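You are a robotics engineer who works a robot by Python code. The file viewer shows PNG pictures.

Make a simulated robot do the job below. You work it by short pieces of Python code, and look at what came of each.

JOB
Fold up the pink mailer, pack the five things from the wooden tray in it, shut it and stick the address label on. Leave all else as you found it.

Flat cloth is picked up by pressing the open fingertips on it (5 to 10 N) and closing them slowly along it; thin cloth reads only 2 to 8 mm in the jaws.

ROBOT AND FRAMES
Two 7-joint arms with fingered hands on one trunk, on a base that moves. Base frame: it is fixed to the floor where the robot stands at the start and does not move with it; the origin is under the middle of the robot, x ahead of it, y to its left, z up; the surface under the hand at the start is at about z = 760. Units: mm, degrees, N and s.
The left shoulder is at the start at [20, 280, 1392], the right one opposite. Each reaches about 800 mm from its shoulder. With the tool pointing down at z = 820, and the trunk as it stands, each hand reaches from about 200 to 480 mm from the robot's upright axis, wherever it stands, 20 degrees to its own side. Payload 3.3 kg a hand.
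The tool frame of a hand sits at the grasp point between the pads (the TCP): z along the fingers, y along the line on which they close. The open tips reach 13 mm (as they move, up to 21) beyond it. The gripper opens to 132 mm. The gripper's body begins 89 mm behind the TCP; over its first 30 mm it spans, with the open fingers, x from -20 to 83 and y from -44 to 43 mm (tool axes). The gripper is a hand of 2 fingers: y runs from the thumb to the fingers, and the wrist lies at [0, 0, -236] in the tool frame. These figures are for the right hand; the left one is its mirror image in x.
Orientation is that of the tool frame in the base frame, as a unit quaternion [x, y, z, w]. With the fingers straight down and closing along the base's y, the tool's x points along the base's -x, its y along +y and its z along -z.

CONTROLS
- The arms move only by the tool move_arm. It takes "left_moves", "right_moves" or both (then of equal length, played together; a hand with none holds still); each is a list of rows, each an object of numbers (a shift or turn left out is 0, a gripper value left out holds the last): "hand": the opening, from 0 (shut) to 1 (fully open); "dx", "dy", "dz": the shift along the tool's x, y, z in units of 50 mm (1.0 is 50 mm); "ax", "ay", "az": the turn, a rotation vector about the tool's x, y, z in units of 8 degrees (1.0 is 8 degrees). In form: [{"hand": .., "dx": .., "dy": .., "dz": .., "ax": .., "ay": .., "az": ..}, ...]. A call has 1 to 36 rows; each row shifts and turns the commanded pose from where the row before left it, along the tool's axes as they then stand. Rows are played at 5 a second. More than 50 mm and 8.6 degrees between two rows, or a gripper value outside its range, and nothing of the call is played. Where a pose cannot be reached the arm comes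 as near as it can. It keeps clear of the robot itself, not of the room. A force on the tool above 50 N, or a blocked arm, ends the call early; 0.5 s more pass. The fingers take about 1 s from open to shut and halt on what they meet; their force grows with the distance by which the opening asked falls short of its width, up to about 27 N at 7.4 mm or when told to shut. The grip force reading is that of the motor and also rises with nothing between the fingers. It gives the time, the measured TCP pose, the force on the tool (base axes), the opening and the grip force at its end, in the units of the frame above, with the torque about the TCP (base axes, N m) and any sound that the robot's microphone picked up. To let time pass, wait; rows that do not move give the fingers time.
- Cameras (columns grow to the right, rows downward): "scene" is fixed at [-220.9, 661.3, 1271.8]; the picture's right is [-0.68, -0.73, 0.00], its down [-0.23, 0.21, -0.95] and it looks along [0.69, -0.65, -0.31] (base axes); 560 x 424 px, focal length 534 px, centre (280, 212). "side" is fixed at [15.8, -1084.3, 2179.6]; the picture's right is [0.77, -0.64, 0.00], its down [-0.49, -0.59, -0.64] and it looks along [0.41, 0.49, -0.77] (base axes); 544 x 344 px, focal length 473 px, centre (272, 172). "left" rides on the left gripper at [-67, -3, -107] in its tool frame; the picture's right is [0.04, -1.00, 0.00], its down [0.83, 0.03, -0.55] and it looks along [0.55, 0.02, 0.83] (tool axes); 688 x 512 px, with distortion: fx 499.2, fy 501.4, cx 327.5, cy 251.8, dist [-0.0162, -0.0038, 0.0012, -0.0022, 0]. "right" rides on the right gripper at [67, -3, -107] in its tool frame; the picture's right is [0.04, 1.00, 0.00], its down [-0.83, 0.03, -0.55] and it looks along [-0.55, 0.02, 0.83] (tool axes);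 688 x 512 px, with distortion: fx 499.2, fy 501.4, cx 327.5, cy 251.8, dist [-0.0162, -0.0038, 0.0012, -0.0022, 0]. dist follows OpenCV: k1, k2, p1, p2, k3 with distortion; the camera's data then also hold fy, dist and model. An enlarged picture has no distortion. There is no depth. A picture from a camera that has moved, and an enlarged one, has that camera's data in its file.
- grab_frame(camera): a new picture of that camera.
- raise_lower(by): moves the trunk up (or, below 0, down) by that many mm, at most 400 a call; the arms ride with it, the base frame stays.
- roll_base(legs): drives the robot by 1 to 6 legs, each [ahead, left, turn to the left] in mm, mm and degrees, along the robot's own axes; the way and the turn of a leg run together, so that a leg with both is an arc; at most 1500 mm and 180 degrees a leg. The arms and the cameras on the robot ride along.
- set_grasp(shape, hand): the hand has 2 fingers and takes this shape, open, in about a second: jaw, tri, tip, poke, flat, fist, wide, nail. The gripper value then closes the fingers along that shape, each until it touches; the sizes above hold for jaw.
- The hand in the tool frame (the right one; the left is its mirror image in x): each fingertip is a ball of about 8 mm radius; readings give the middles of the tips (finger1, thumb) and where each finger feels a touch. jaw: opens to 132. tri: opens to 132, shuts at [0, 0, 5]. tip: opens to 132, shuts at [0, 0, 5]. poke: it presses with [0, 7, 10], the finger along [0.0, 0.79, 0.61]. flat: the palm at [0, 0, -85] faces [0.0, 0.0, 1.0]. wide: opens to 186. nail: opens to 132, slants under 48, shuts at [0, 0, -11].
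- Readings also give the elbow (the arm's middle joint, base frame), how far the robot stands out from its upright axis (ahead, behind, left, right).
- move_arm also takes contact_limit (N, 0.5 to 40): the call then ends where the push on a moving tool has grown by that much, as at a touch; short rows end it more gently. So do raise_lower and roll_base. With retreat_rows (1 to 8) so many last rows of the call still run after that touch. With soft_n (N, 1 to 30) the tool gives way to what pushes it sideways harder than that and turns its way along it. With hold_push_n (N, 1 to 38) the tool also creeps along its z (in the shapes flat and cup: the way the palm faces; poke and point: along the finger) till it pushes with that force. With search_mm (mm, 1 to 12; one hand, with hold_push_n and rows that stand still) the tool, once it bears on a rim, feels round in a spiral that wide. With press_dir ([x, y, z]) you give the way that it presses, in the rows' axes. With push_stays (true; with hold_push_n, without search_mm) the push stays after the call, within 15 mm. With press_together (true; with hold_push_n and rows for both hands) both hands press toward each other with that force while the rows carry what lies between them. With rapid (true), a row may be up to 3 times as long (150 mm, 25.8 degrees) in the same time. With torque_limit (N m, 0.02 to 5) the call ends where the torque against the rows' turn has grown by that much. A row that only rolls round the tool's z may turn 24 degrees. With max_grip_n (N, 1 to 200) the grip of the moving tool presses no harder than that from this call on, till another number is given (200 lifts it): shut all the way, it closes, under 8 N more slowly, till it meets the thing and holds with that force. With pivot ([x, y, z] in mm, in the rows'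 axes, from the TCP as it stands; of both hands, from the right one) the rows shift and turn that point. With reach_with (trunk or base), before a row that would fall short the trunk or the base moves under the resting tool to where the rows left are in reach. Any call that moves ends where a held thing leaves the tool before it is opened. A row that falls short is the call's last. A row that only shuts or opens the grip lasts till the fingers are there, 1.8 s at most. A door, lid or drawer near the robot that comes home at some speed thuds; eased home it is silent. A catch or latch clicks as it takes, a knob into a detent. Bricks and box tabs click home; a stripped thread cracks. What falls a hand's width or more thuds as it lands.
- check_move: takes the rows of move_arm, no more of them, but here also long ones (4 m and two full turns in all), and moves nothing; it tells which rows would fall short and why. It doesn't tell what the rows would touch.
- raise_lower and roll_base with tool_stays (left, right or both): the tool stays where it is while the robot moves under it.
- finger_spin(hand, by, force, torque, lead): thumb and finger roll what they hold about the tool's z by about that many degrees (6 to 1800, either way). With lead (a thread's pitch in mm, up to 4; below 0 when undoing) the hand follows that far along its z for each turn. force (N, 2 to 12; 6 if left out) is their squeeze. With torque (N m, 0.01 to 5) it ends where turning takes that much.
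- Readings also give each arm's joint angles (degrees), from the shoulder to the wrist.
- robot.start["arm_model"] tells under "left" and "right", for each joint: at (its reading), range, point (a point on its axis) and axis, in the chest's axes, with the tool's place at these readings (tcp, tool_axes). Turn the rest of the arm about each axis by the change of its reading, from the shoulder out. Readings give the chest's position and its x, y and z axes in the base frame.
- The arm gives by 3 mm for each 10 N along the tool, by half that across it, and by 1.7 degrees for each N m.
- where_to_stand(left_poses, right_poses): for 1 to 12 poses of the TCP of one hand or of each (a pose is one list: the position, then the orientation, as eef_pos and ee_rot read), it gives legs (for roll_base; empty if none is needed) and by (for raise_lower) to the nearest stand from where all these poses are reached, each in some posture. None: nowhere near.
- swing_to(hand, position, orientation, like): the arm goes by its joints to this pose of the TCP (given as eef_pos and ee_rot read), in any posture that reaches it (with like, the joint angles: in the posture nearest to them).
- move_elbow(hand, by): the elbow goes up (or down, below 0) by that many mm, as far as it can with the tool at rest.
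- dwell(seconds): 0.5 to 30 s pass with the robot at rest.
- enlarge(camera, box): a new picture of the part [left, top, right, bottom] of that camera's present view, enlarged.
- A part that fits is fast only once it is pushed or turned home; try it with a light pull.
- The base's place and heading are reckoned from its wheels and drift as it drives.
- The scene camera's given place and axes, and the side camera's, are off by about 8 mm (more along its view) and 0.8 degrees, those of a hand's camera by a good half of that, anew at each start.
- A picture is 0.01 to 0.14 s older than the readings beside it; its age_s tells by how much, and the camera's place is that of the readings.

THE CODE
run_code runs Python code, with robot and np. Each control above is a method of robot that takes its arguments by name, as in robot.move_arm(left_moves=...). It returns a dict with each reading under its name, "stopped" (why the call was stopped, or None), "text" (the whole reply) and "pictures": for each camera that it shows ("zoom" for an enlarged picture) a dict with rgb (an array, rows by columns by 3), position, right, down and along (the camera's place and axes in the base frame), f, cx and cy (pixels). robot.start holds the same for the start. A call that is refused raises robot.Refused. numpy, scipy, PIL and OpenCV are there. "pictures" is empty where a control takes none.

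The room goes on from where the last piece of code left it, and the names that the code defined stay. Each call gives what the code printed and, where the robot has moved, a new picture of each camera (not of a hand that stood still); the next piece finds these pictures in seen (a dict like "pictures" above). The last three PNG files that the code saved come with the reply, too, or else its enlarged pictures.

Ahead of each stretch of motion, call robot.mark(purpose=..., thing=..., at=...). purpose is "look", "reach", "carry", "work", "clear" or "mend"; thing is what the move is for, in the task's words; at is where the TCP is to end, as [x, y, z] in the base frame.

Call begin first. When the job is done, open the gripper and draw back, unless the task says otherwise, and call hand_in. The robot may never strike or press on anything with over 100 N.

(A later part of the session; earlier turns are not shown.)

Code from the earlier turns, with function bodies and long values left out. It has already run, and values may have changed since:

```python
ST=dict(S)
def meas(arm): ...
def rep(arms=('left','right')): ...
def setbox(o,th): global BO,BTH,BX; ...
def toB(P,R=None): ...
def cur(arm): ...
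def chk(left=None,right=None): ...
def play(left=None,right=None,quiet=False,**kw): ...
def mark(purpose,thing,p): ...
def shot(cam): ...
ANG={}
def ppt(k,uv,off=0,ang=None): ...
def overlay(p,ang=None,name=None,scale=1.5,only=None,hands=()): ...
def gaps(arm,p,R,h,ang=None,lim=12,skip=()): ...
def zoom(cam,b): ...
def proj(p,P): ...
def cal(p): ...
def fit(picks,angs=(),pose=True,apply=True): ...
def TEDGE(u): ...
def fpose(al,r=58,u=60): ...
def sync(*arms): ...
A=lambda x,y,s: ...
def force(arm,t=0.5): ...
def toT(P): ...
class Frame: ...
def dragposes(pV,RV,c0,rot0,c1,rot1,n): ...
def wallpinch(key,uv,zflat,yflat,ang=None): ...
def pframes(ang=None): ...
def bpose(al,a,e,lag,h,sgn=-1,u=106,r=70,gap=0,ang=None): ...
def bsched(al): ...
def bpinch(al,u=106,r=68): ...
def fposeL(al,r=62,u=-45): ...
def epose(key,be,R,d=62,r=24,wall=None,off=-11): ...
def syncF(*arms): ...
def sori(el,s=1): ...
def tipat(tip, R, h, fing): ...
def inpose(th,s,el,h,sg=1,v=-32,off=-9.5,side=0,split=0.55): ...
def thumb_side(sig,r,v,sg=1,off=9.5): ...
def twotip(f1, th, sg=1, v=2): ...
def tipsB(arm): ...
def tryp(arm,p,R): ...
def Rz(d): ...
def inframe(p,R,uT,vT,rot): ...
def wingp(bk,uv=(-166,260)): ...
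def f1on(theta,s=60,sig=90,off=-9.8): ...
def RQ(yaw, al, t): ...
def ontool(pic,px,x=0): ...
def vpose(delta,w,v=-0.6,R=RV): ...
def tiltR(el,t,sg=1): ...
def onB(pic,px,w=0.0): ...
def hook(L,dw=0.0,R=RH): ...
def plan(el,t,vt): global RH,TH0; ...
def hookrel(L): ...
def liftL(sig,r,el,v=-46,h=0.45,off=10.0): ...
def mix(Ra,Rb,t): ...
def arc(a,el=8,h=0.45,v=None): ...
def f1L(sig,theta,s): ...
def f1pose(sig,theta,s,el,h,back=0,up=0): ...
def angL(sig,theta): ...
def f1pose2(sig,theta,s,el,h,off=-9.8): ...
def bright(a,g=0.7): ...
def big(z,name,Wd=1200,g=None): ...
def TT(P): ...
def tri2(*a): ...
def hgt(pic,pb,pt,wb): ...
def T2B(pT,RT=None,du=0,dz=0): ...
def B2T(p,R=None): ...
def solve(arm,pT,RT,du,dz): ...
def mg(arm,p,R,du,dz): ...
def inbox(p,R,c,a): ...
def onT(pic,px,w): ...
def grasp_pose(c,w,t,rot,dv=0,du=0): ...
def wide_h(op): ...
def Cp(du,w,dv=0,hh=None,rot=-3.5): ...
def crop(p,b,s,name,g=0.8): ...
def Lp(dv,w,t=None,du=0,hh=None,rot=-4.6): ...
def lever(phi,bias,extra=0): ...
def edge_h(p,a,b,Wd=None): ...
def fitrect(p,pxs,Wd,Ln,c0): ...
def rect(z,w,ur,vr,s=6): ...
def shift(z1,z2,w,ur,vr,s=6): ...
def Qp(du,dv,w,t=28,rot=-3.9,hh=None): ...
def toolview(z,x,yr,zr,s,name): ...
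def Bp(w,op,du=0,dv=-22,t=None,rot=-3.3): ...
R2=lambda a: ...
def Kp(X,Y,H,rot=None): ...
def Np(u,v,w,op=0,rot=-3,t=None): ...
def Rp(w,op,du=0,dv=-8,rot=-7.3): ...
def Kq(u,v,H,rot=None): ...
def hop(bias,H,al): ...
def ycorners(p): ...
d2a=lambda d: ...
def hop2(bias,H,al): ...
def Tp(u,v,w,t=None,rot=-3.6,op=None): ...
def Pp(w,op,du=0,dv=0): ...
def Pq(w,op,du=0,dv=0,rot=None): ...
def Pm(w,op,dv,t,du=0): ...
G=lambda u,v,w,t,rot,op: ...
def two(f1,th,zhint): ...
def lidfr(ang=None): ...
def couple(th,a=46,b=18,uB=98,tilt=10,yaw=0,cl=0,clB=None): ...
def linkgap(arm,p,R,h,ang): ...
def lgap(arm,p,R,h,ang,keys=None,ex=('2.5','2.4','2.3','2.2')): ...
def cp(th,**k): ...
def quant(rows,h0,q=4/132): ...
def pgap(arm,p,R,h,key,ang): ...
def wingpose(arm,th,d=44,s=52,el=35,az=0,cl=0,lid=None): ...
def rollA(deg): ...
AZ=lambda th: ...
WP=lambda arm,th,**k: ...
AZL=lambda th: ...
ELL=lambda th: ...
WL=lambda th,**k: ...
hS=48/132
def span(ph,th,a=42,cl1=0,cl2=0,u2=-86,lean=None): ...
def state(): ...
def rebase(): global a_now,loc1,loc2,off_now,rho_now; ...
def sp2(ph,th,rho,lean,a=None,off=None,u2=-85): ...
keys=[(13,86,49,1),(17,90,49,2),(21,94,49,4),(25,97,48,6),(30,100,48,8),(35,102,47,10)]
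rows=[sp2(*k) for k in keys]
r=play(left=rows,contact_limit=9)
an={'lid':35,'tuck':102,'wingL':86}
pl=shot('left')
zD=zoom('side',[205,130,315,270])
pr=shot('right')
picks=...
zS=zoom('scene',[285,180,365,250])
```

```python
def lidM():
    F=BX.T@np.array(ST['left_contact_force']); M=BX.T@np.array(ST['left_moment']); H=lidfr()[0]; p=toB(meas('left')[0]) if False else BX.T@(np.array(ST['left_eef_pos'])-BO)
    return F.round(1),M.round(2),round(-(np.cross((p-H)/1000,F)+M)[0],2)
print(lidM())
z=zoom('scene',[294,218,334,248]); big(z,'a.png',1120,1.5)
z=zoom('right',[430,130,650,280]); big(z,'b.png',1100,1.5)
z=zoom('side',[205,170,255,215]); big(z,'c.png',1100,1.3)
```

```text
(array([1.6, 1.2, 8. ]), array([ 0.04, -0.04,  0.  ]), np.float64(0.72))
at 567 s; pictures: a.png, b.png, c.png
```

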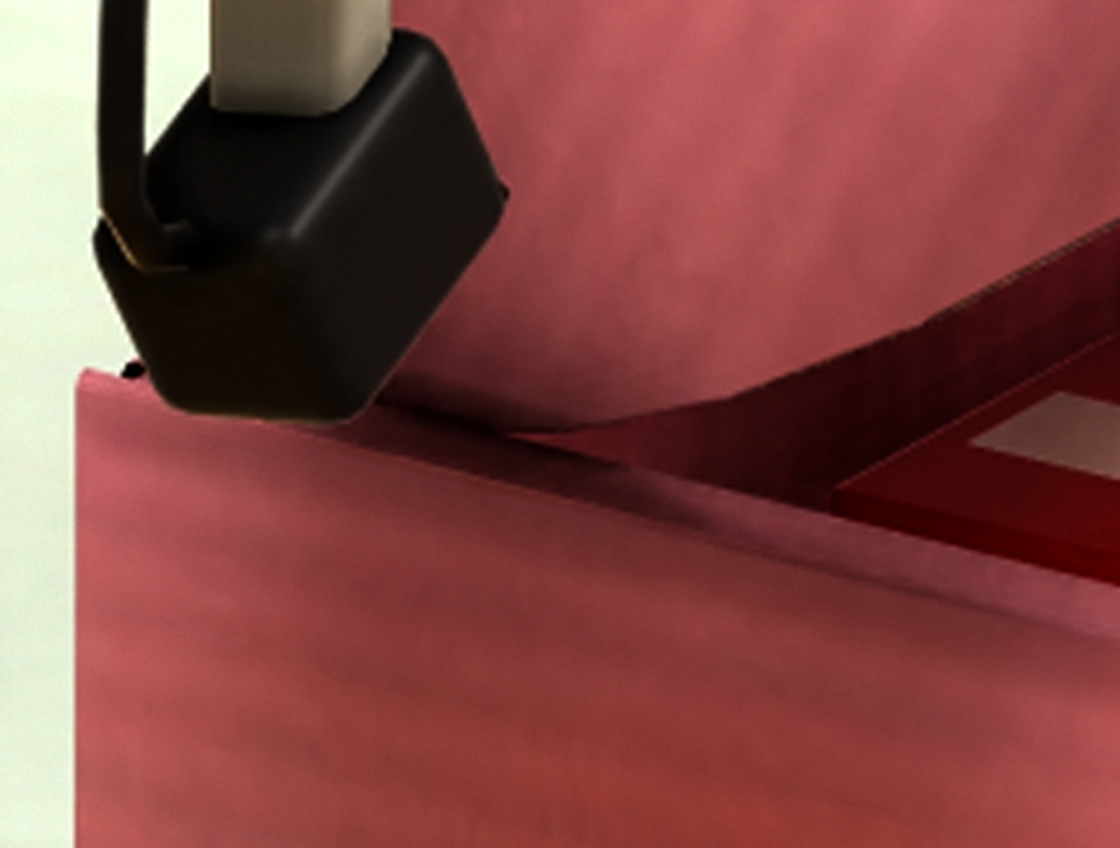

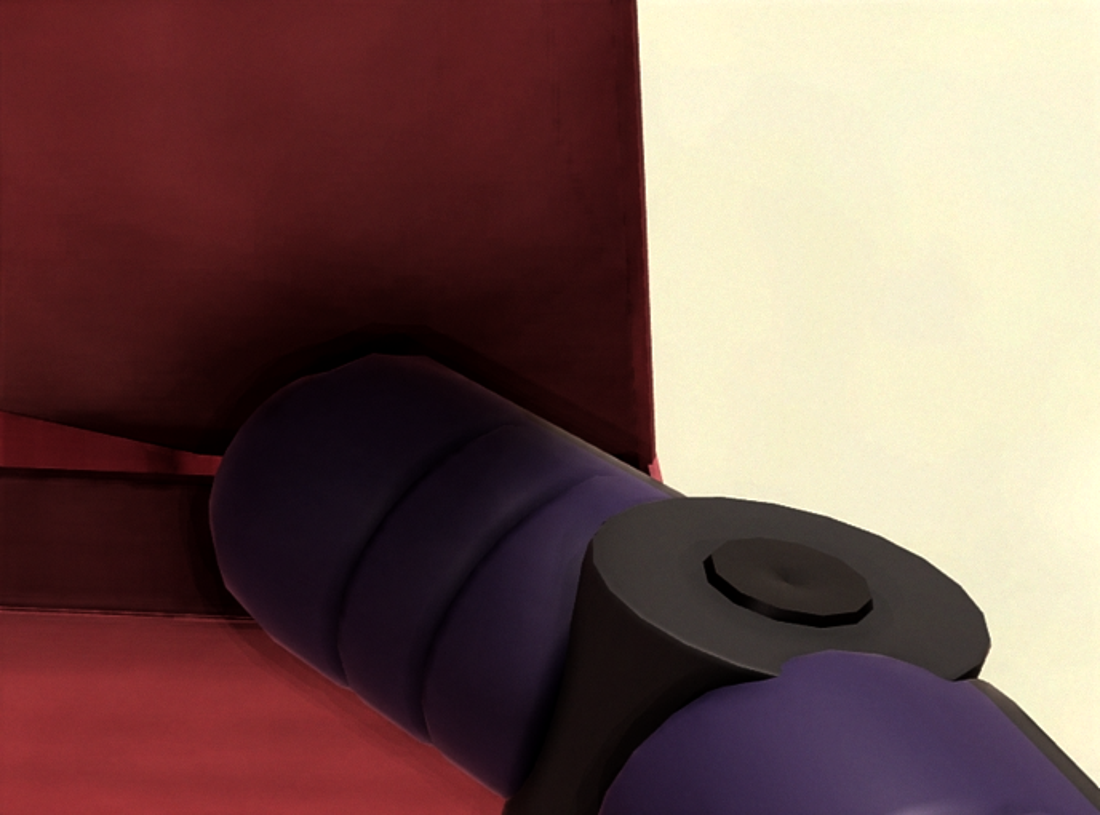

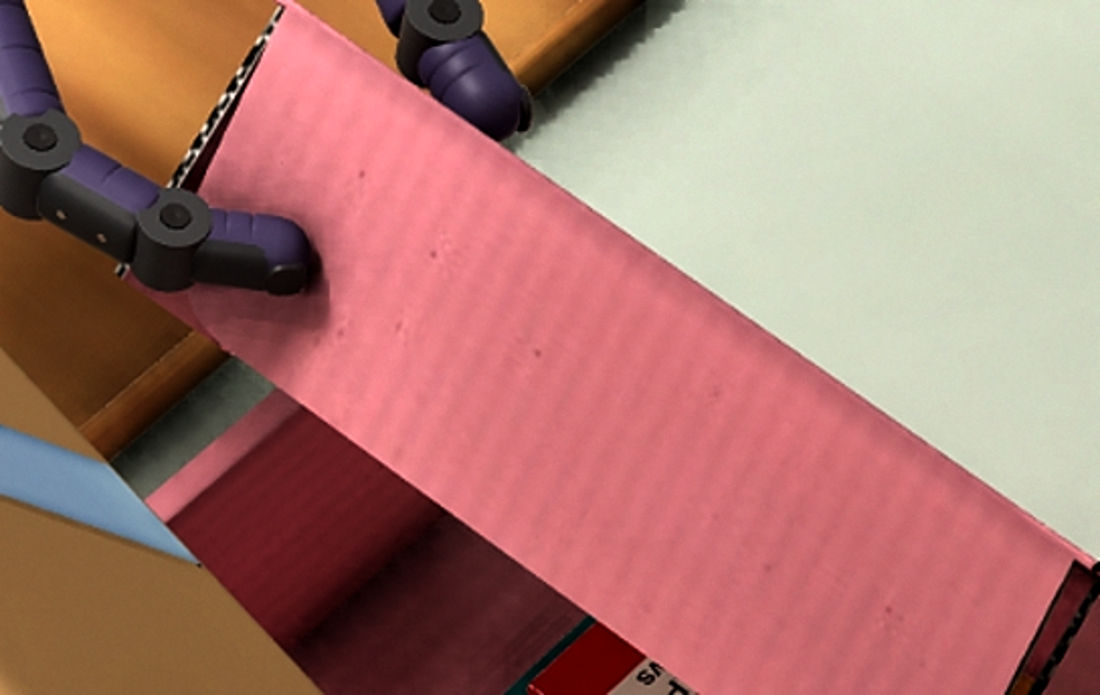

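```python
ANG['tuck']=106
rebase()
keys=[(31,106,54.2,11),(35,106,54.2,12),(39,106,54.2,13.5),(44,106,54.2,15),(49,106,54.2,17),(54,106,54.2,19)]
rows=[sp2(*k) for k in keys]
print(cur('left')[0].round(1),sp2(27.8,106,54.2,10)[0].round(1))
r=play(left=rows,contact_limit=8); print(r['stopped'],r.get('heard')); rep(['left','right']); print(tipsB('right'),lidM())
an={'lid':54,'tuck':106,'wingL':88}
zD=zoom('side',[205,160,315,270]); overlay(cal(zD),an,name='c.png',scale=2.0)
pr=shot('right'); overlay(cal(pr),an,name='b.png',scale=1.5)
zS=zoom('scene',[285,180,425,285]); overlay(cal(zS),an,name='a.png',scale=2.0)
```

```text
loc2 [ 3.2 31.9  5.4] loc1 [  4.  -32.    4.4] a 46.4 off 3.5 rho 54.2
[-91.    5.6 184.8] [-90.9   5.5 184.8]
left joints allow a turn about the tool's z of: [130.0, -230.0]
None None
left t 570.4 box [-89.7 -35.7 141.5] cmd-meas [-1.5  1.5 -1. ] ang 0.3 F [ 0.1 -1.7  2.9] w 48.5 g 1.5 q [  94   71 -116  104  -11   49  -50]
right t 570.4 box [132.1  11.2  89.6] cmd-meas [ 1.7 -1.1  0.4] ang 0.3 F [ 4.8  1.4 19.9] w 76.8 g 0.6 q [ 62  36 -66 100 -46   8 146]
[array([128.1,  56.9,  87.2]), array([128.1, -36.2,  86.9])] (array([ 0.1, -1.7,  2.9]), array([-0.07,  0.  , -0.03]), np.float64(0.3))
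at 570 s; pictures: scene, left, side, c.png, b.png, a.png
```

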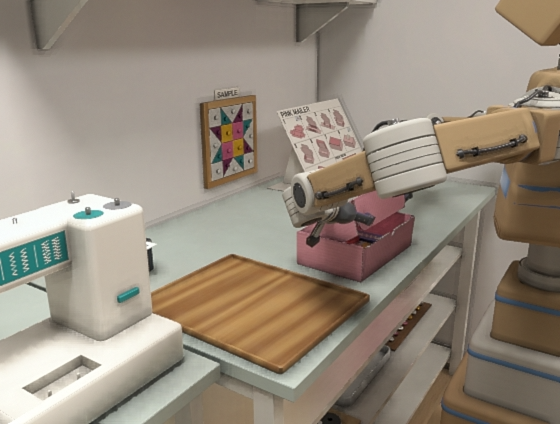

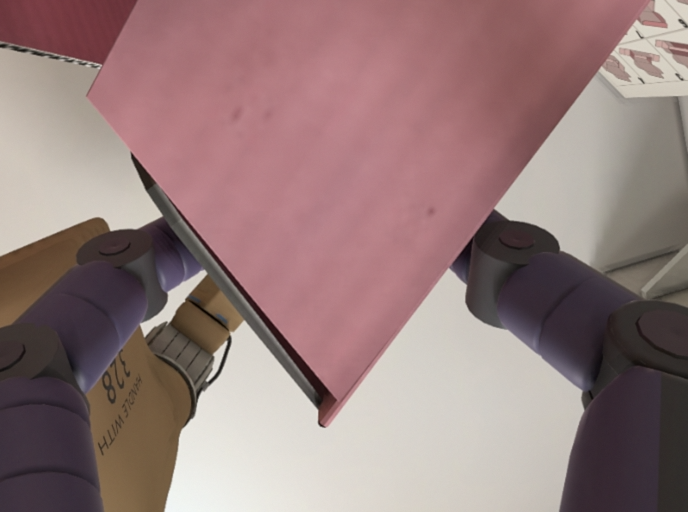

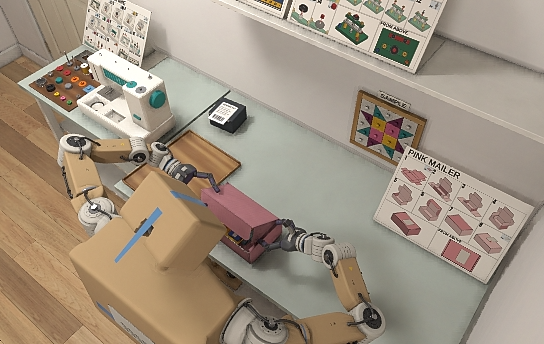

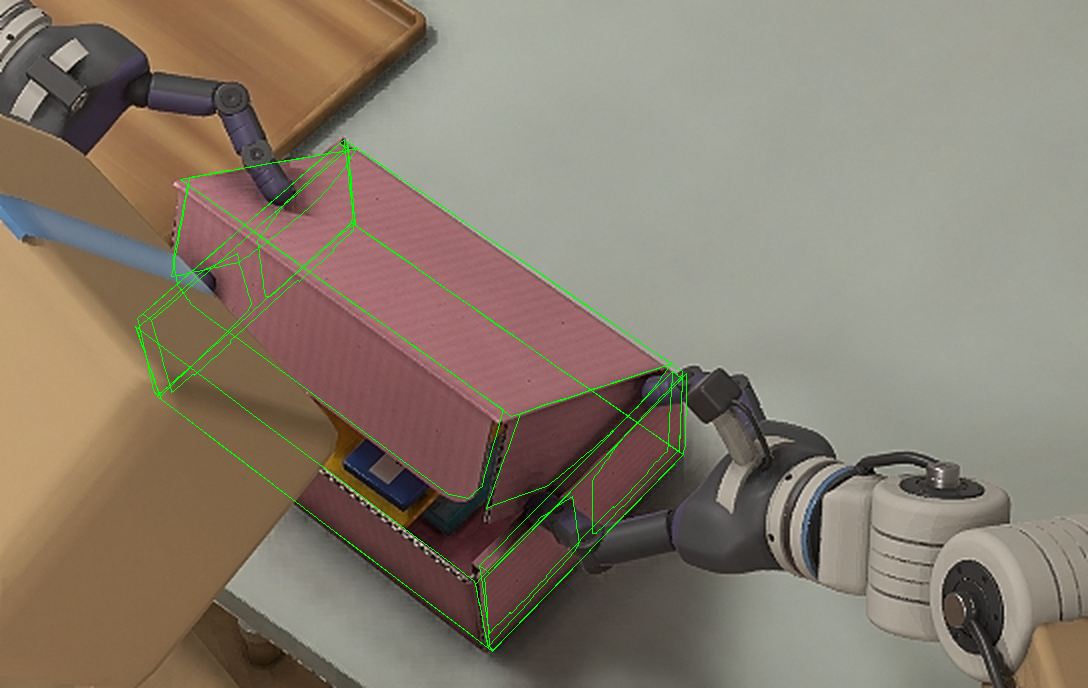

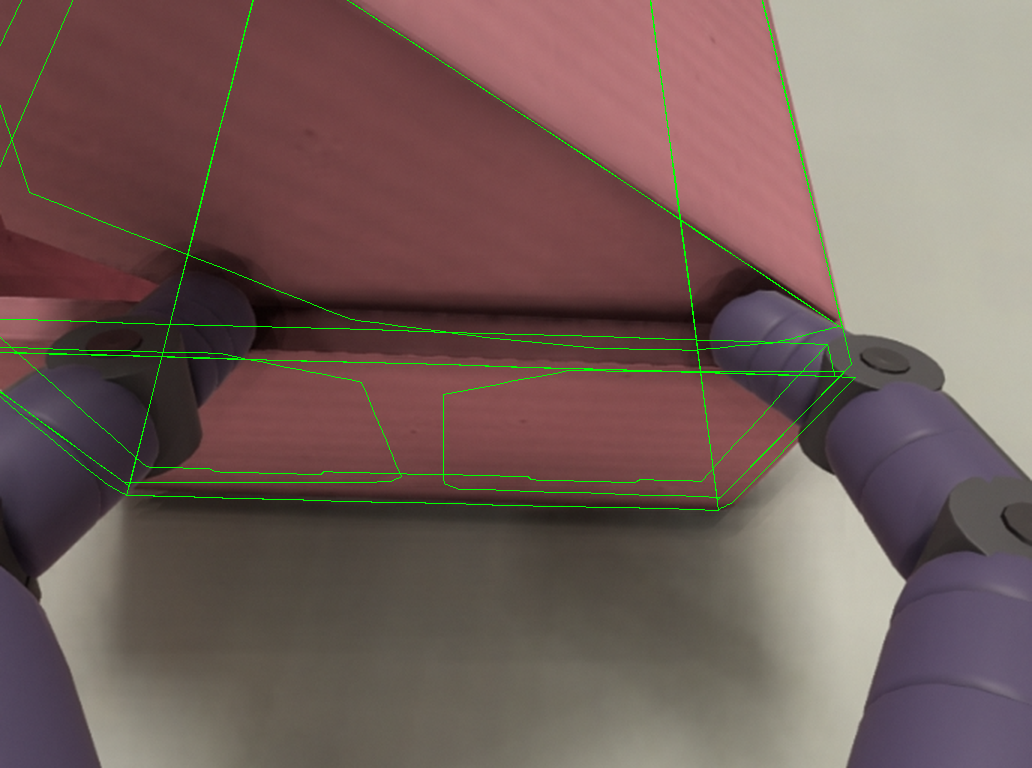

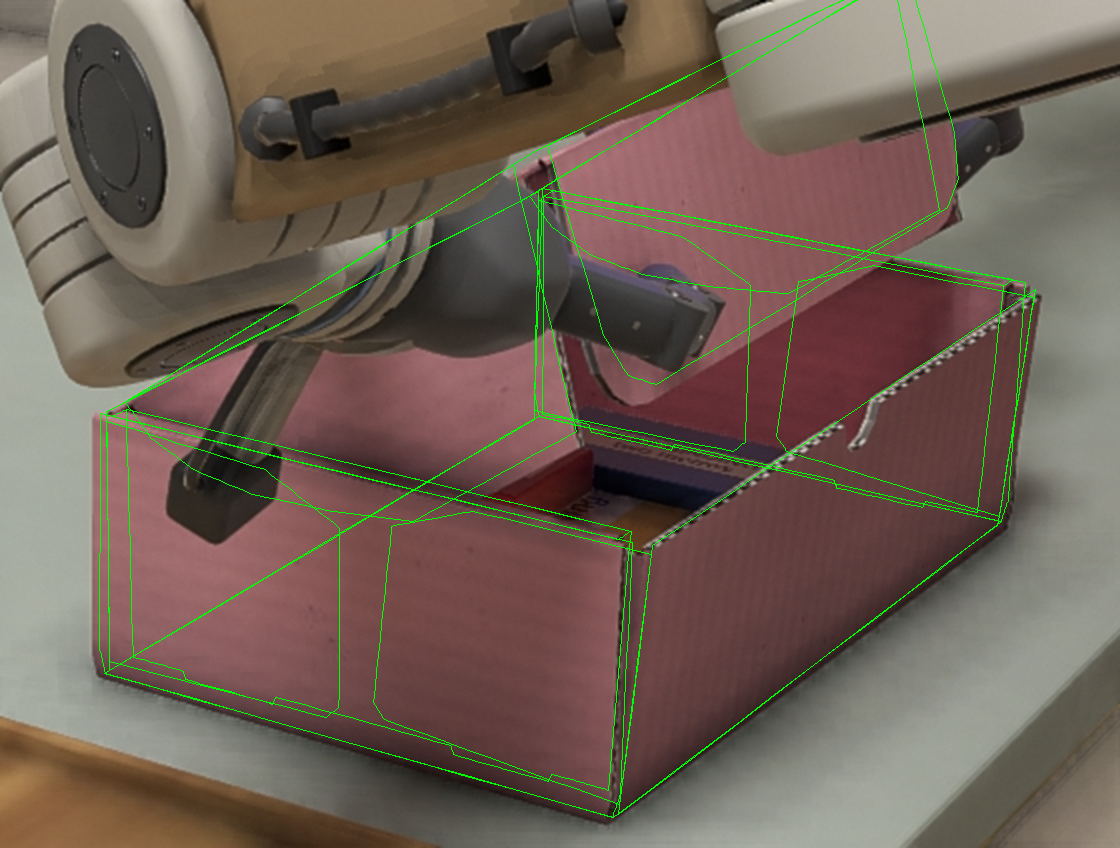

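```python
ANG.update({'lid':55,'tuck':107,'wingL':88,'wingR':92})
picks=[(zD,(501/2,422/2),'lid',(117.8,320.2)),(zD,(176/2,184/2),'lid',(-117.8,320.2)),(zS,(545/2,162/2),'lid',(-117.8,320.2)),(zS,(633/2,404/2),'tuck',(-94,391)),(zD,(449/2,500/2),'tuck',(94,391)),(zS,(948/2,216/2),'tuck',(94,391))]
x=fit(picks,angs=('lid','tuck'),pose=False,apply=True)
state(); rebase(); ph0,th0_=ANG['lid'],ANG['tuck']
keys=[(ph0+d_,th0_-e_,rho_now-f_,20+g_) for d_,e_,f_,g_ in [(3,0,0,0),(6,0,0,1),(9,0.5,1,2),(11.5,1.5,2,3),(13.5,3,3,4)]]
rows=[sp2(*k) for k in keys]
for k,r_ in zip(keys,rows):
    an={'lid':k[0],'tuck':k[1]}; print(np.round(k,1),r_[0].round(0),gaps('left',*r_,an,lim=16,skip=('lid','tuck')),ppt('tuck',(0,391),0,an).round(0)[1:])
r=play(left=rows,contact_limit=7); print(r['stopped'],r.get('heard')); rep(['left','right']); print(tipsB('right'),lidM())
an={'lid':keys[-1][0],'tuck':keys[-1][1]}
zD=zoom('side',[205,160,315,270]); big(zD,'c.png',1088,1.2)
zS=zoom('scene',[285,180,425,285]); overlay(cal(zS),an,name='a.png',scale=2.0,only=['lid','tuck'])
```

```text
shift [-0. -0. -0.] {'lid': 55.2, 'tuck': 107.5} res [3.7 1.3 1.1 4.5 2.3 2.5]
F2 a 45.7 off 5.6 | F1 b 48.4 off 7.5 | radius 158.6
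loc2 [ 1.4 34.3  5.6] loc1 [  1.3 -32.    5.8] a 45.7 off 5.6 rho 53.0
[ 58.2 107.5  53.   20. ] [-91. -37. 134.] {'wingL': (12.6, 't1.5')} [-71.  96.]
[ 61.2 107.5  53.   21. ] [-91. -40. 128.] {'wingL': (12.8, 't1.5')} [-71.  88.]
[ 64.2 107.   52.   22. ] [-91. -43. 121.] {'wingL': (12.4, 't1.5')} [-72.  80.]
[ 66.7 106.   51.   23. ] [-91. -45. 116.] {'front': (14.3, 'f2.1'), 'wingL': (11.9, 't1.5')} [-74.  74.]
[ 68.7 104.5  50.   24. ] [-91. -47. 111.] {'front': (9.0, 'f2.1'), 'wingL': (11.4, 't1.5'), 'stripL': (15.3, 'f1.4'), 'inL': (15.3, 'f1.4')} [-75.  69.]
left joints allow a turn about the tool's z of: [110.0, -240.0]
None None
left t 572.2 box [-89.8 -49.  114. ] cmd-meas [-0.9  1.7 -3.1] ang 0.8 F [ 0.5 -3.6  3.1] w 47.3 g 4.3 q [  92   75 -119  110  -10   39  -64]
right t 572.2 box [132.   11.2  89.7] cmd-meas [ 1.8 -1.1  0.3] ang 0.3 F [ 6.1  0.8 20.8] w 76.9 g 0.2 q [ 62  36 -66 100 -46   8 146]
[array([128.1,  58.2,  87.9]), array([128. , -36.2,  87. ])] (array([ 0.5, -3.6,  3.1]), array([ 0.15, -0.01, -0.03]), np.float64(0.13))
at 572 s; pictures: scene, left, side, c.png, a.png
```

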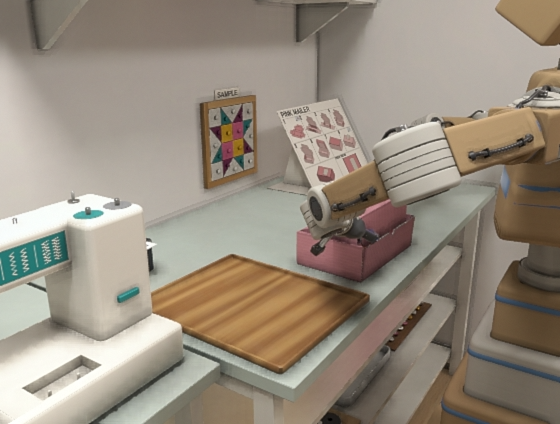

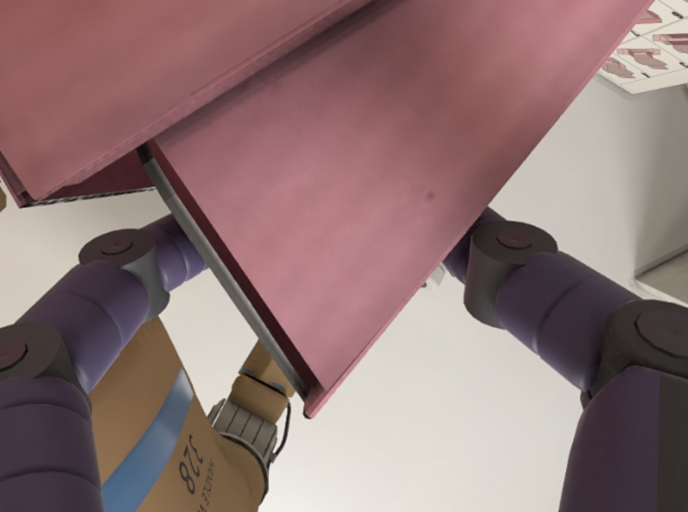

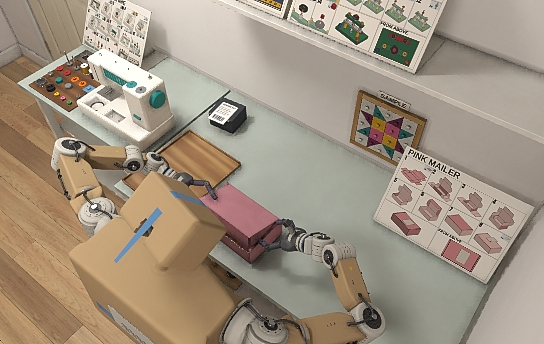

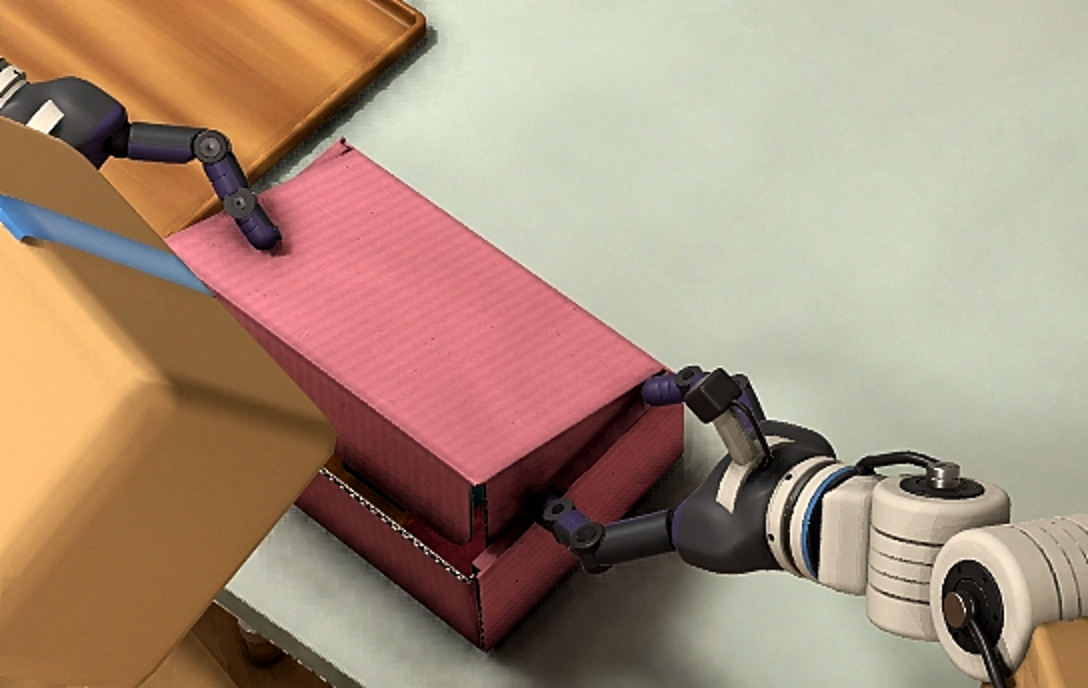

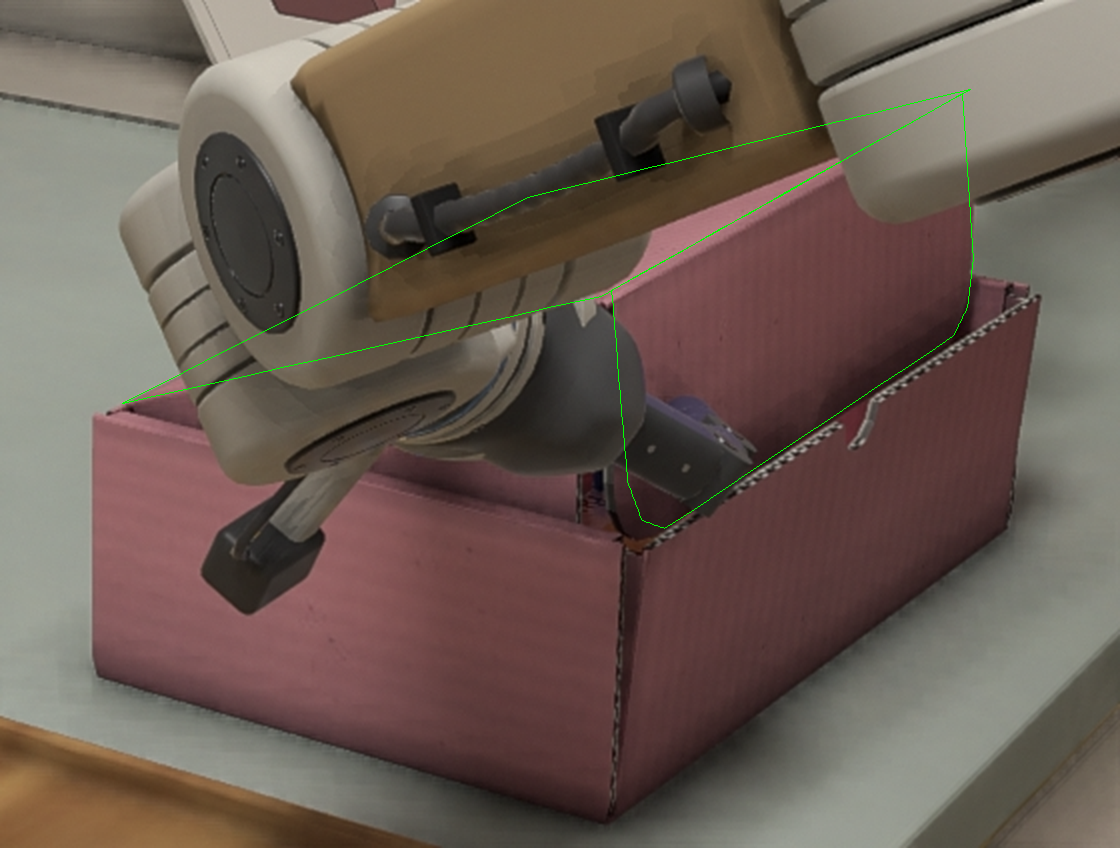

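```python
ANG.update({'lid':68.7,'tuck':105}); state(); rebase()
H,C,s,n=lidfr(); f1=tipsB('left')[1]; b1=-(f1-C)@s; off1=(f1-C)@n; print(b1,off1,f1)
def sp1(ph,rho,op,lean=24,b=None,off=None,u1=None):
    H,C,s,n=lidfr({'lid':ph}); T1=C-(b1 if b is None else b)*s+(off1 if off is None else off)*n+[f1[0] if u1 is None else u1,0,0]
    r_=np.radians(rho); y=s*np.cos(r_)-n*np.sin(r_); o=np.array([0,y[2],-y[1]])
    z=np.array([1.,0,0])-np.tan(np.radians(lean))*o; z/=np.linalg.norm(z); R=np.array([np.cross(y,z),y,z]).T
    return T1-R@np.array([loc1[0],loc1[1]-(op-48)/2,loc1[2]]),R,op/132
keys=[(68.7,45,60),(69,38,72),(69.5,30,72),(70.5,22,72),(72,14,72),(74,6,72),(76.5,0,72)]
rows=[sp1(*k,b=b1+(50-k[1])*0.12) for k in keys]
keys2=[(80,-3,72),(83,-5,72),(86,-6,72)]
rows2=[sp1(*k,b=b1+(50-k[1])*0.12) for k in keys2]
for k,r_ in zip(keys+keys2,rows+rows2):
    an={'lid':k[0],'tuck':np.interp(k[0],[68,90],[97,90])}; print(np.round(k,1),r_[0].round(0),gaps('left',*r_,an,lim=16))
chk(left=rows+rows2+[sp1(92,-8,72)])
mark('work','pink mailer, lid',sp1(91,-8,72)[0])
r=play(left=rows); print(r['stopped'],r.get('heard')); rep(['left','right']); print(tipsB('left'),lidM())
zD=zoom('side',[205,160,315,270]); big(zD,'c.png',1088,1.2)
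zS=zoom('scene',[285,180,425,285]); big(zS,'a.png',1120,1.2)
```

```text
F2 a 43.0 off 5.2 | F1 b 47.0 off 6.8 | radius 160.2
loc2 [ 2.7 32.   4.1] loc1 [  3.5 -32.3   4.3] a 43.0 off 5.2 rho 50.0
47.01321799744521 6.823425317914829 [-85.4 -19.3 127.1]
[68.7 45.  60. ] [-91. -54. 111.] {'front': (7.7, 'f2.5'), 'lid': (-4.8, 't2.5'), 'tuck': (0.8, 'f2.5'), 'wingL': (9.7, 't1.5')}
[69 38 72] [-91. -60. 113.] {'lid': (-5.1, 't2.5'), 'tuck': (15.9, 'f2.5'), 'wingL': (7.6, 't1.4')}
[69.5 30.  72. ] [-91. -61. 117.] {'lid': (-5.4, 't2.5'), 'wingL': (7.4, 't1.4')}
[70.5 22.  72. ] [-91. -62. 120.] {'lid': (-5.6, 't2.5'), 'wingL': (7.1, 't1.4')}
[72 14 72] [-91. -62. 122.] {'lid': (-5.8, 't2.5'), 'wingL': (6.6, 't1.4')}
[74  6 72] [-91. -62. 123.] {'lid': (-5.9, 't2.5'), 'wingL': (5.9, 't1.4')}
[76.5  0.  72. ] [-91. -63. 121.] {'lid': (-5.9, 't2.5'), 'wingL': (5.3, 't1.4')}
[80 -3 72] [-91. -64. 114.] {'lid': (-5.9, 't2.5'), 'wingL': (4.9, 't1.4')}
[83 -5 72] [-91. -65. 108.] {'lid': (-5.9, 't2.5'), 'wingL': (4.7, 't1.4')}
[86 -6 72] [-91. -67. 101.] {'lid': (-5.9, 't2.5'), 'wingL': (4.6, 't1.4'), 'stripL': (13.9, 't1.4'), 'inL': (13.9, 't1.4')}
left_moves 11 every row is in reach
left fingertips at the last pose, as now bent (base frame): [[390.0, -223.0, 851.0], [452.0, -210.0, 844.0]]
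left joints allow a turn about the tool's z of: [150.0, -220.0]
None None
left t 574.2 box [-90.2 -63.5 123.5] cmd-meas [-0.5  0.9 -2.4] ang 0.6 F [-0.3  2.3  2.3] w 73.7 g 0.0 q [  95   66 -113  100  -28   55  -30]
right t 574.2 box [132.   11.2  89.7] cmd-meas [ 1.8 -1.1  0.3] ang 0.3 F [ 4.2  0.5 21.6] w 76.8 g 0.4 q [ 62  36 -66 100 -46   8 146]
[array([ -85.6, -106.7,  132.3]), array([-85.5, -19.5, 109.6])] (array([-0.3,  2.3,  2.3]), array([ 0.18, -0.01,  0.02]), np.float64(0.26))
at 574 s; pictures: scene, left, side, c.png, a.png
```

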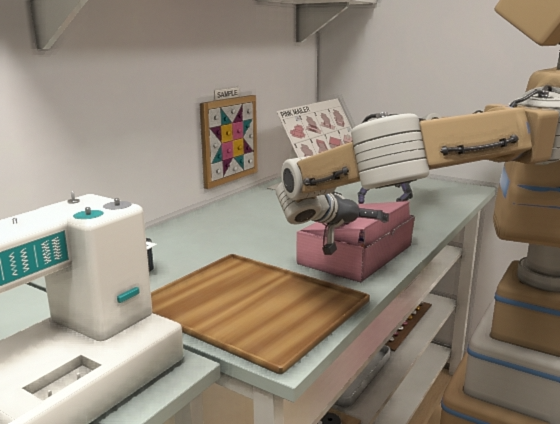

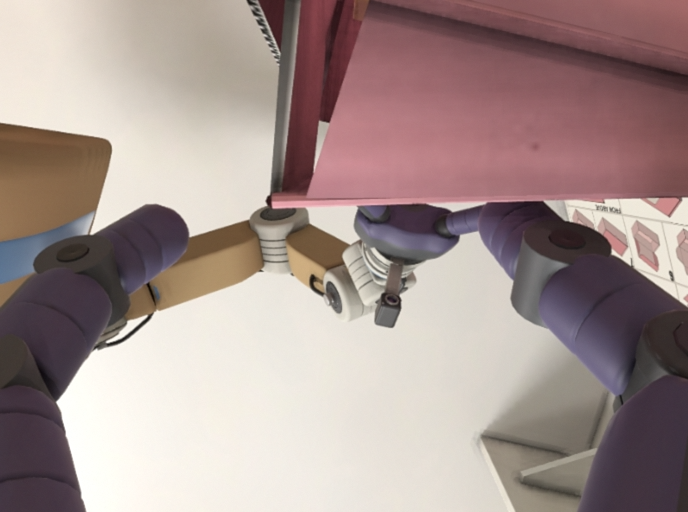

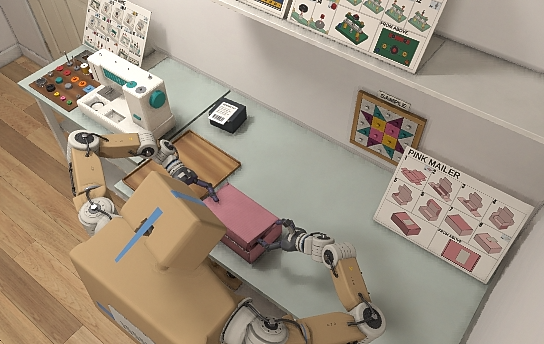

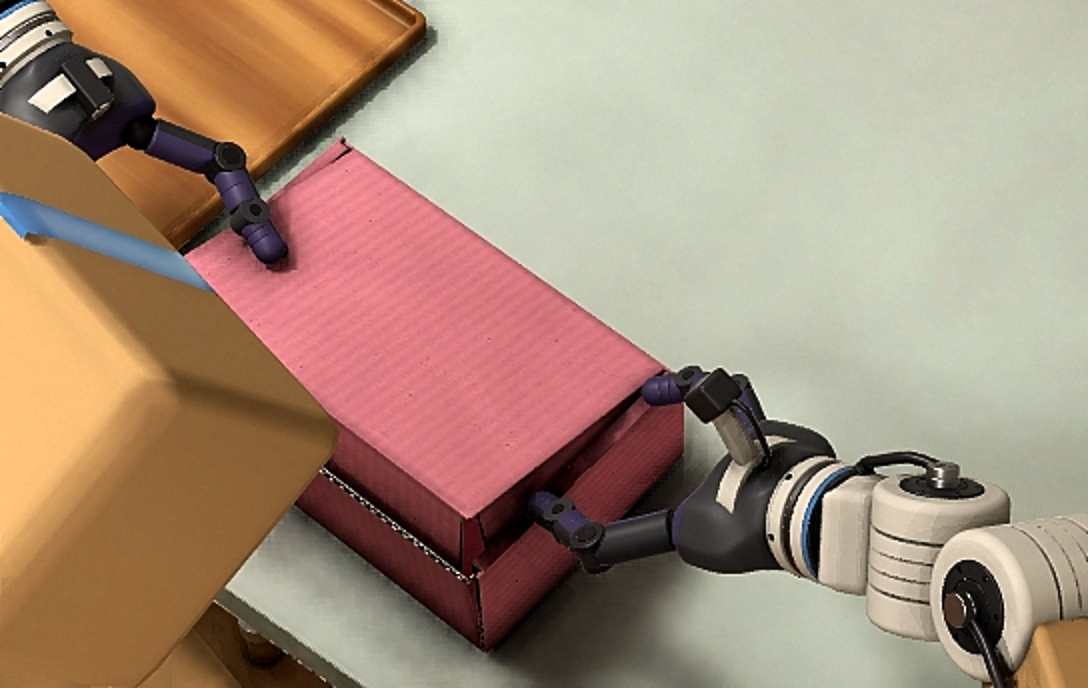

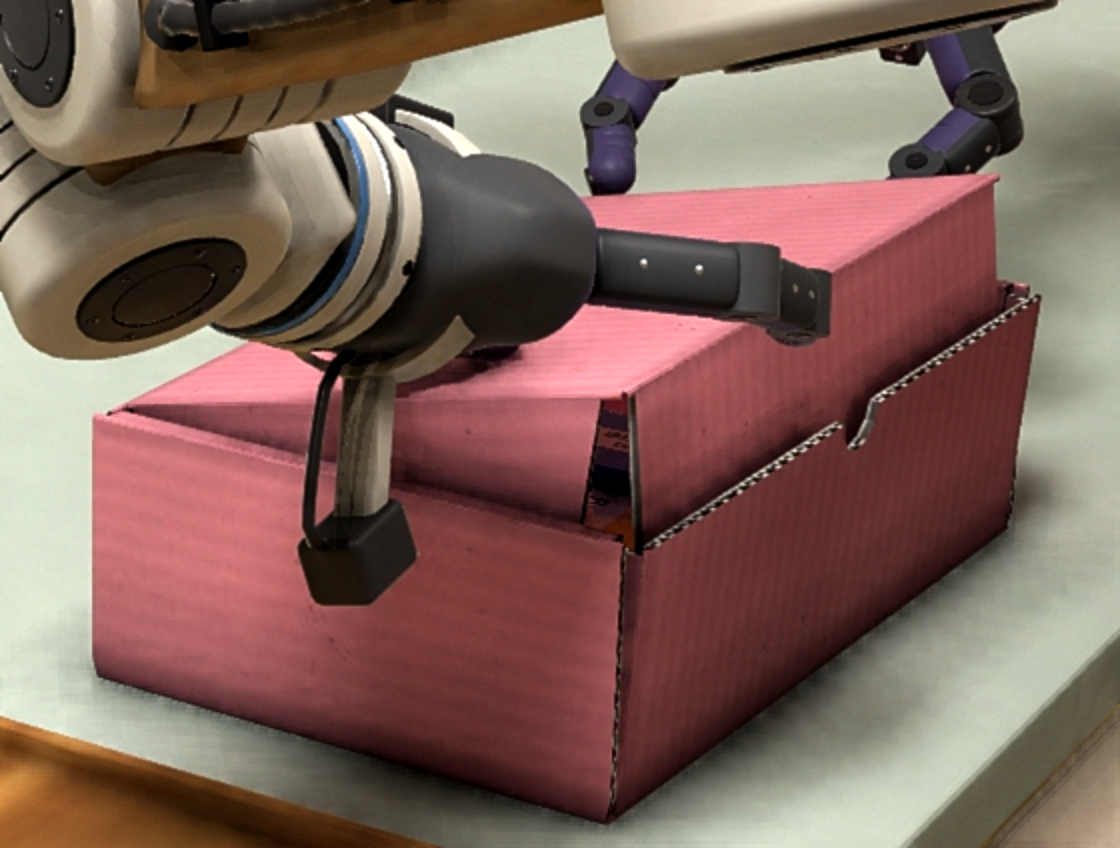

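```python
keys2=[(79.5,-3,72),(82.5,-5,72),(85.5,-6,72),(88,-7,72),(90,-8,72),(92,-8,72),(93.5,-8,72)]
rows2=[sp1(*k,b=b1+(50-k[1])*0.12) for k in keys2]
r=play(left=rows2,contact_limit=9); print(r['stopped'],r.get('heard')); rep(['left','right']); print(tipsB('left'),tipsB('right'),lidM())
zD=zoom('side',[205,160,315,270]); big(zD,'c.png',1088,1.2)
zS=zoom('scene',[285,180,425,285]); big(zS,'a.png',1120,1.2)
pr=shot('right'); big(pr,'b.png',1032,1.2)
```

```text
STOPPED: stopped in row 7 (left hand): the force on the tool changed by as much as was asked; the commanded pose now lies on the row's line, as far along as the tool got
left joints allow a turn about the tool's z of: [140.0, -220.0]|stopped in row 7 (left hand): the force on the tool changed by as much as was asked; the commanded pose now lies on the row's line, as far along as the tool got
stopped in row 7 (left hand): the force on the tool changed by as much as was asked; the commanded pose now lies on the row's line, as far along as the tool got None
left t 576.5 box [-91.6 -69.9  92.1] cmd-meas [0. 0. 0.] ang 0.0 F [-0.1 -1.3  4.3] w 72.2 g 0.2 q [  90   67 -115  100  -23   51  -39]
right t 576.5 box [131.9  11.2  89.6] cmd-meas [ 1.9 -1.1  0.4] ang 0.3 F [ 4.6  0.9 21.7] w 76.8 g 0.4 q [ 62  36 -66 100 -46   8 146]
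[array([ -87.4, -114. ,   95.1]), array([-86.1, -25.9,  85.6])] [array([127.7,  56.4,  87.6]), array([127.9, -36.2,  86.9])] (array([-0.1, -1.3,  4.3]), array([ 0.15, -0.04,  0.04]), np.float64(0.49))
at 577 s; pictures: scene, left, side, c.png, a.png, b.png
```

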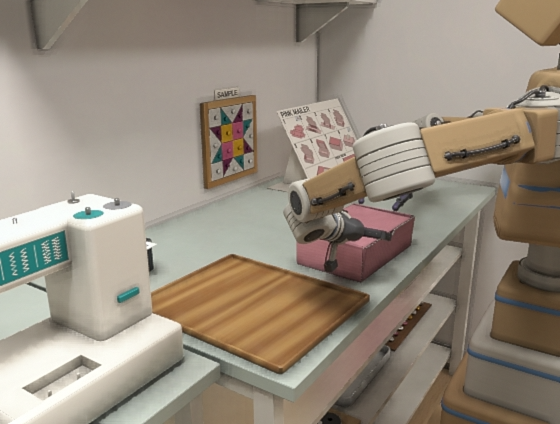

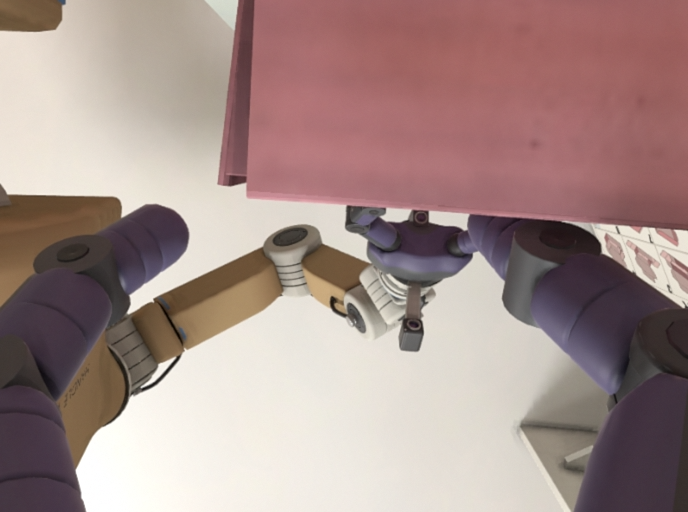

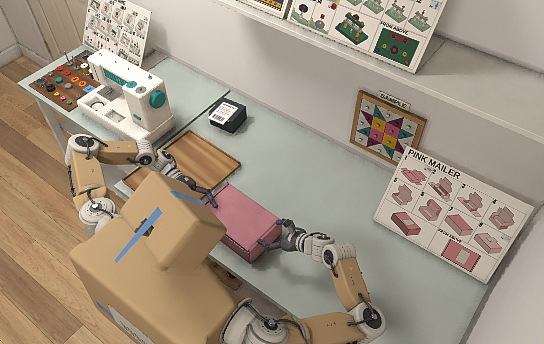

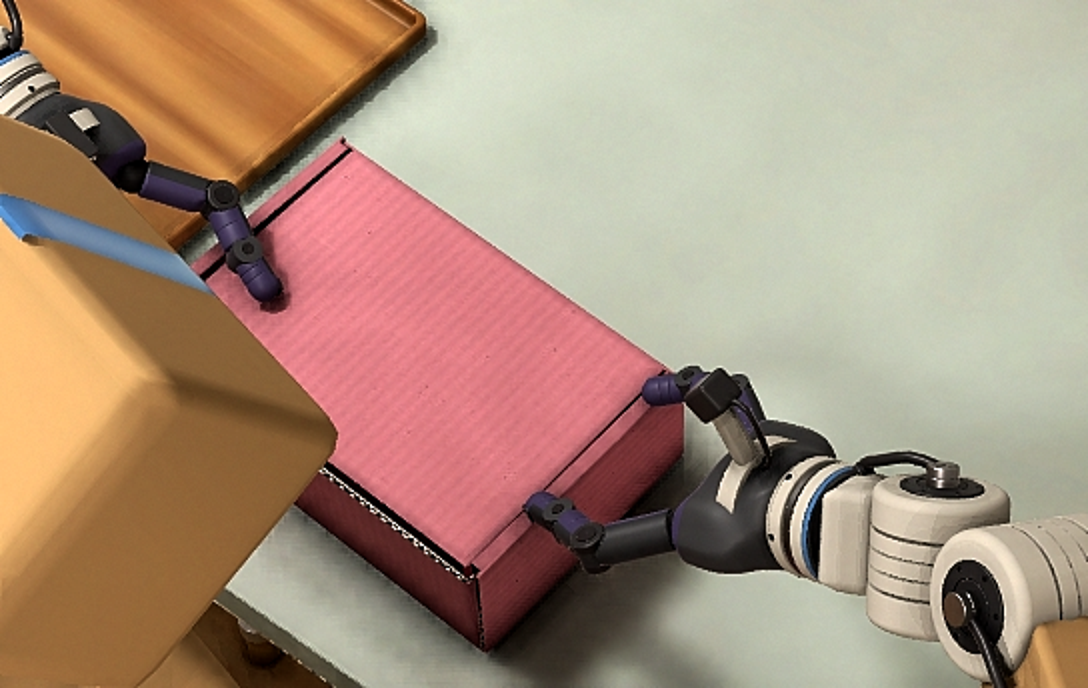

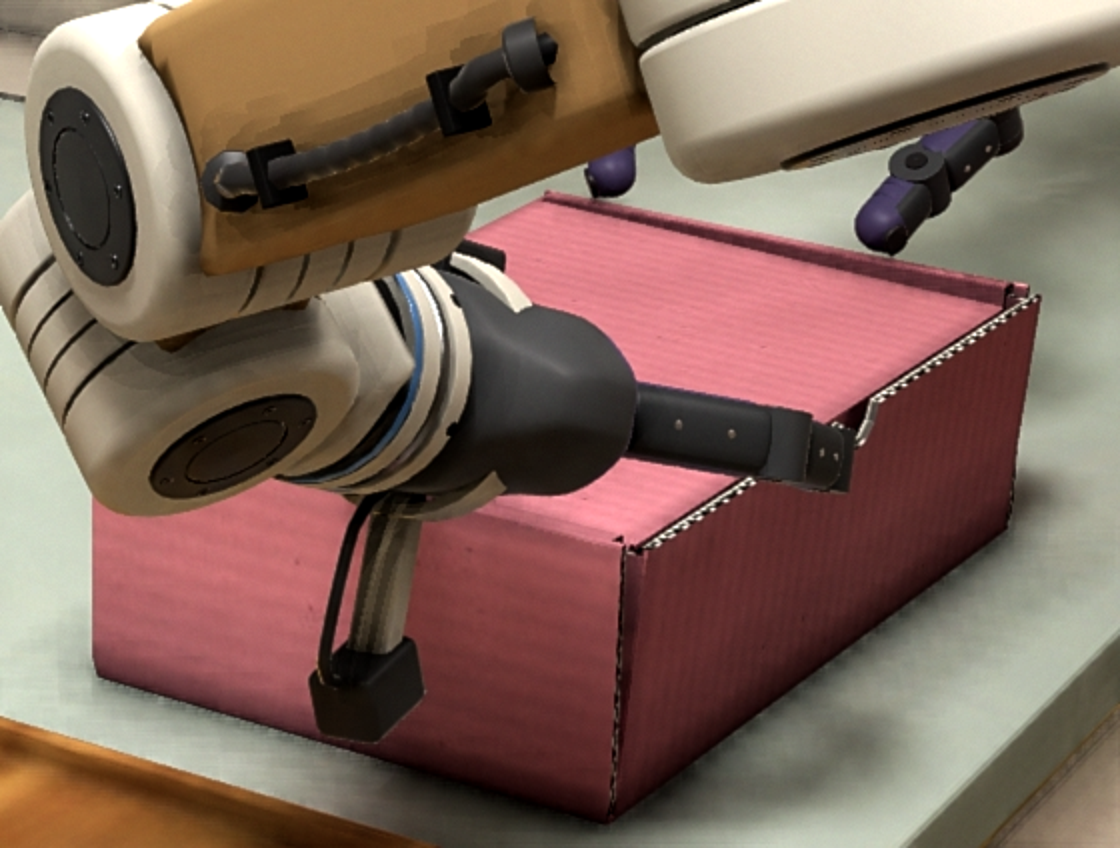

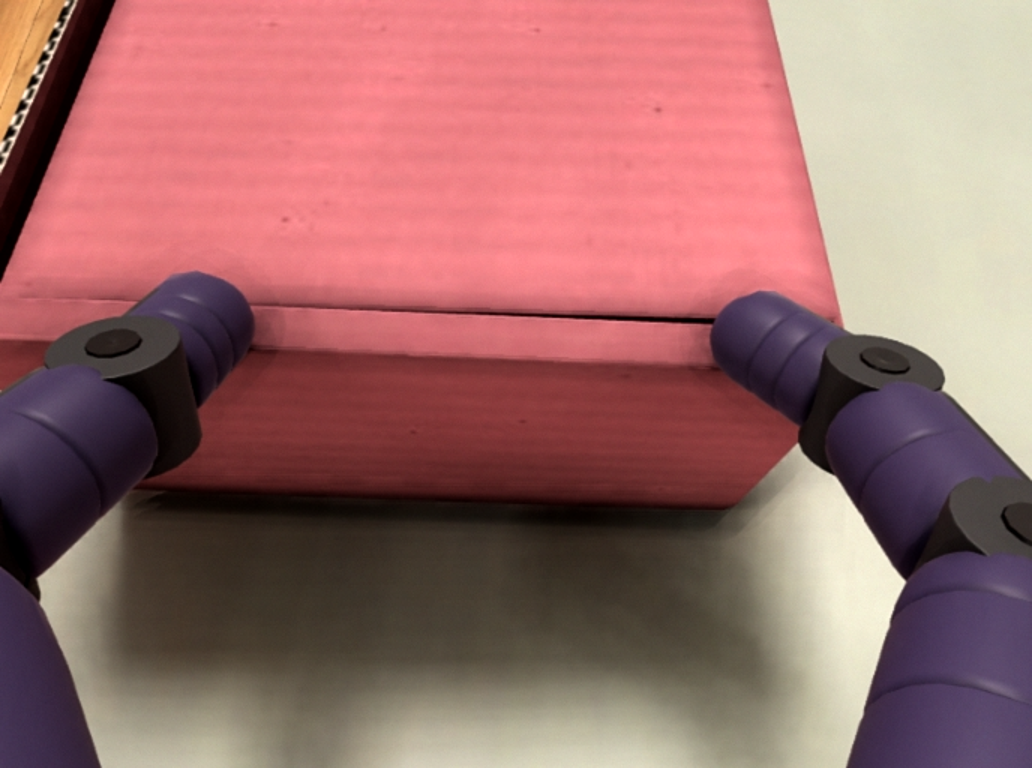

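```python
zP=zoom('side',[465,232,510,277]); s=big(zP,'a.png',1200,1.2); print(s,zP['rgb'].shape)
zL=zoom('side',[200,90,255,140]); s=big(zL,'b.png',1200,1.1); print(s)
zQ=zoom('side',[432,203,525,263]); big(zQ,'c.png',1200,1.2)
```

```text
2.2058823529411766 (344, 544, 3)
2.2058823529411766
at 577 s; pictures: a.png, b.png, c.png
```

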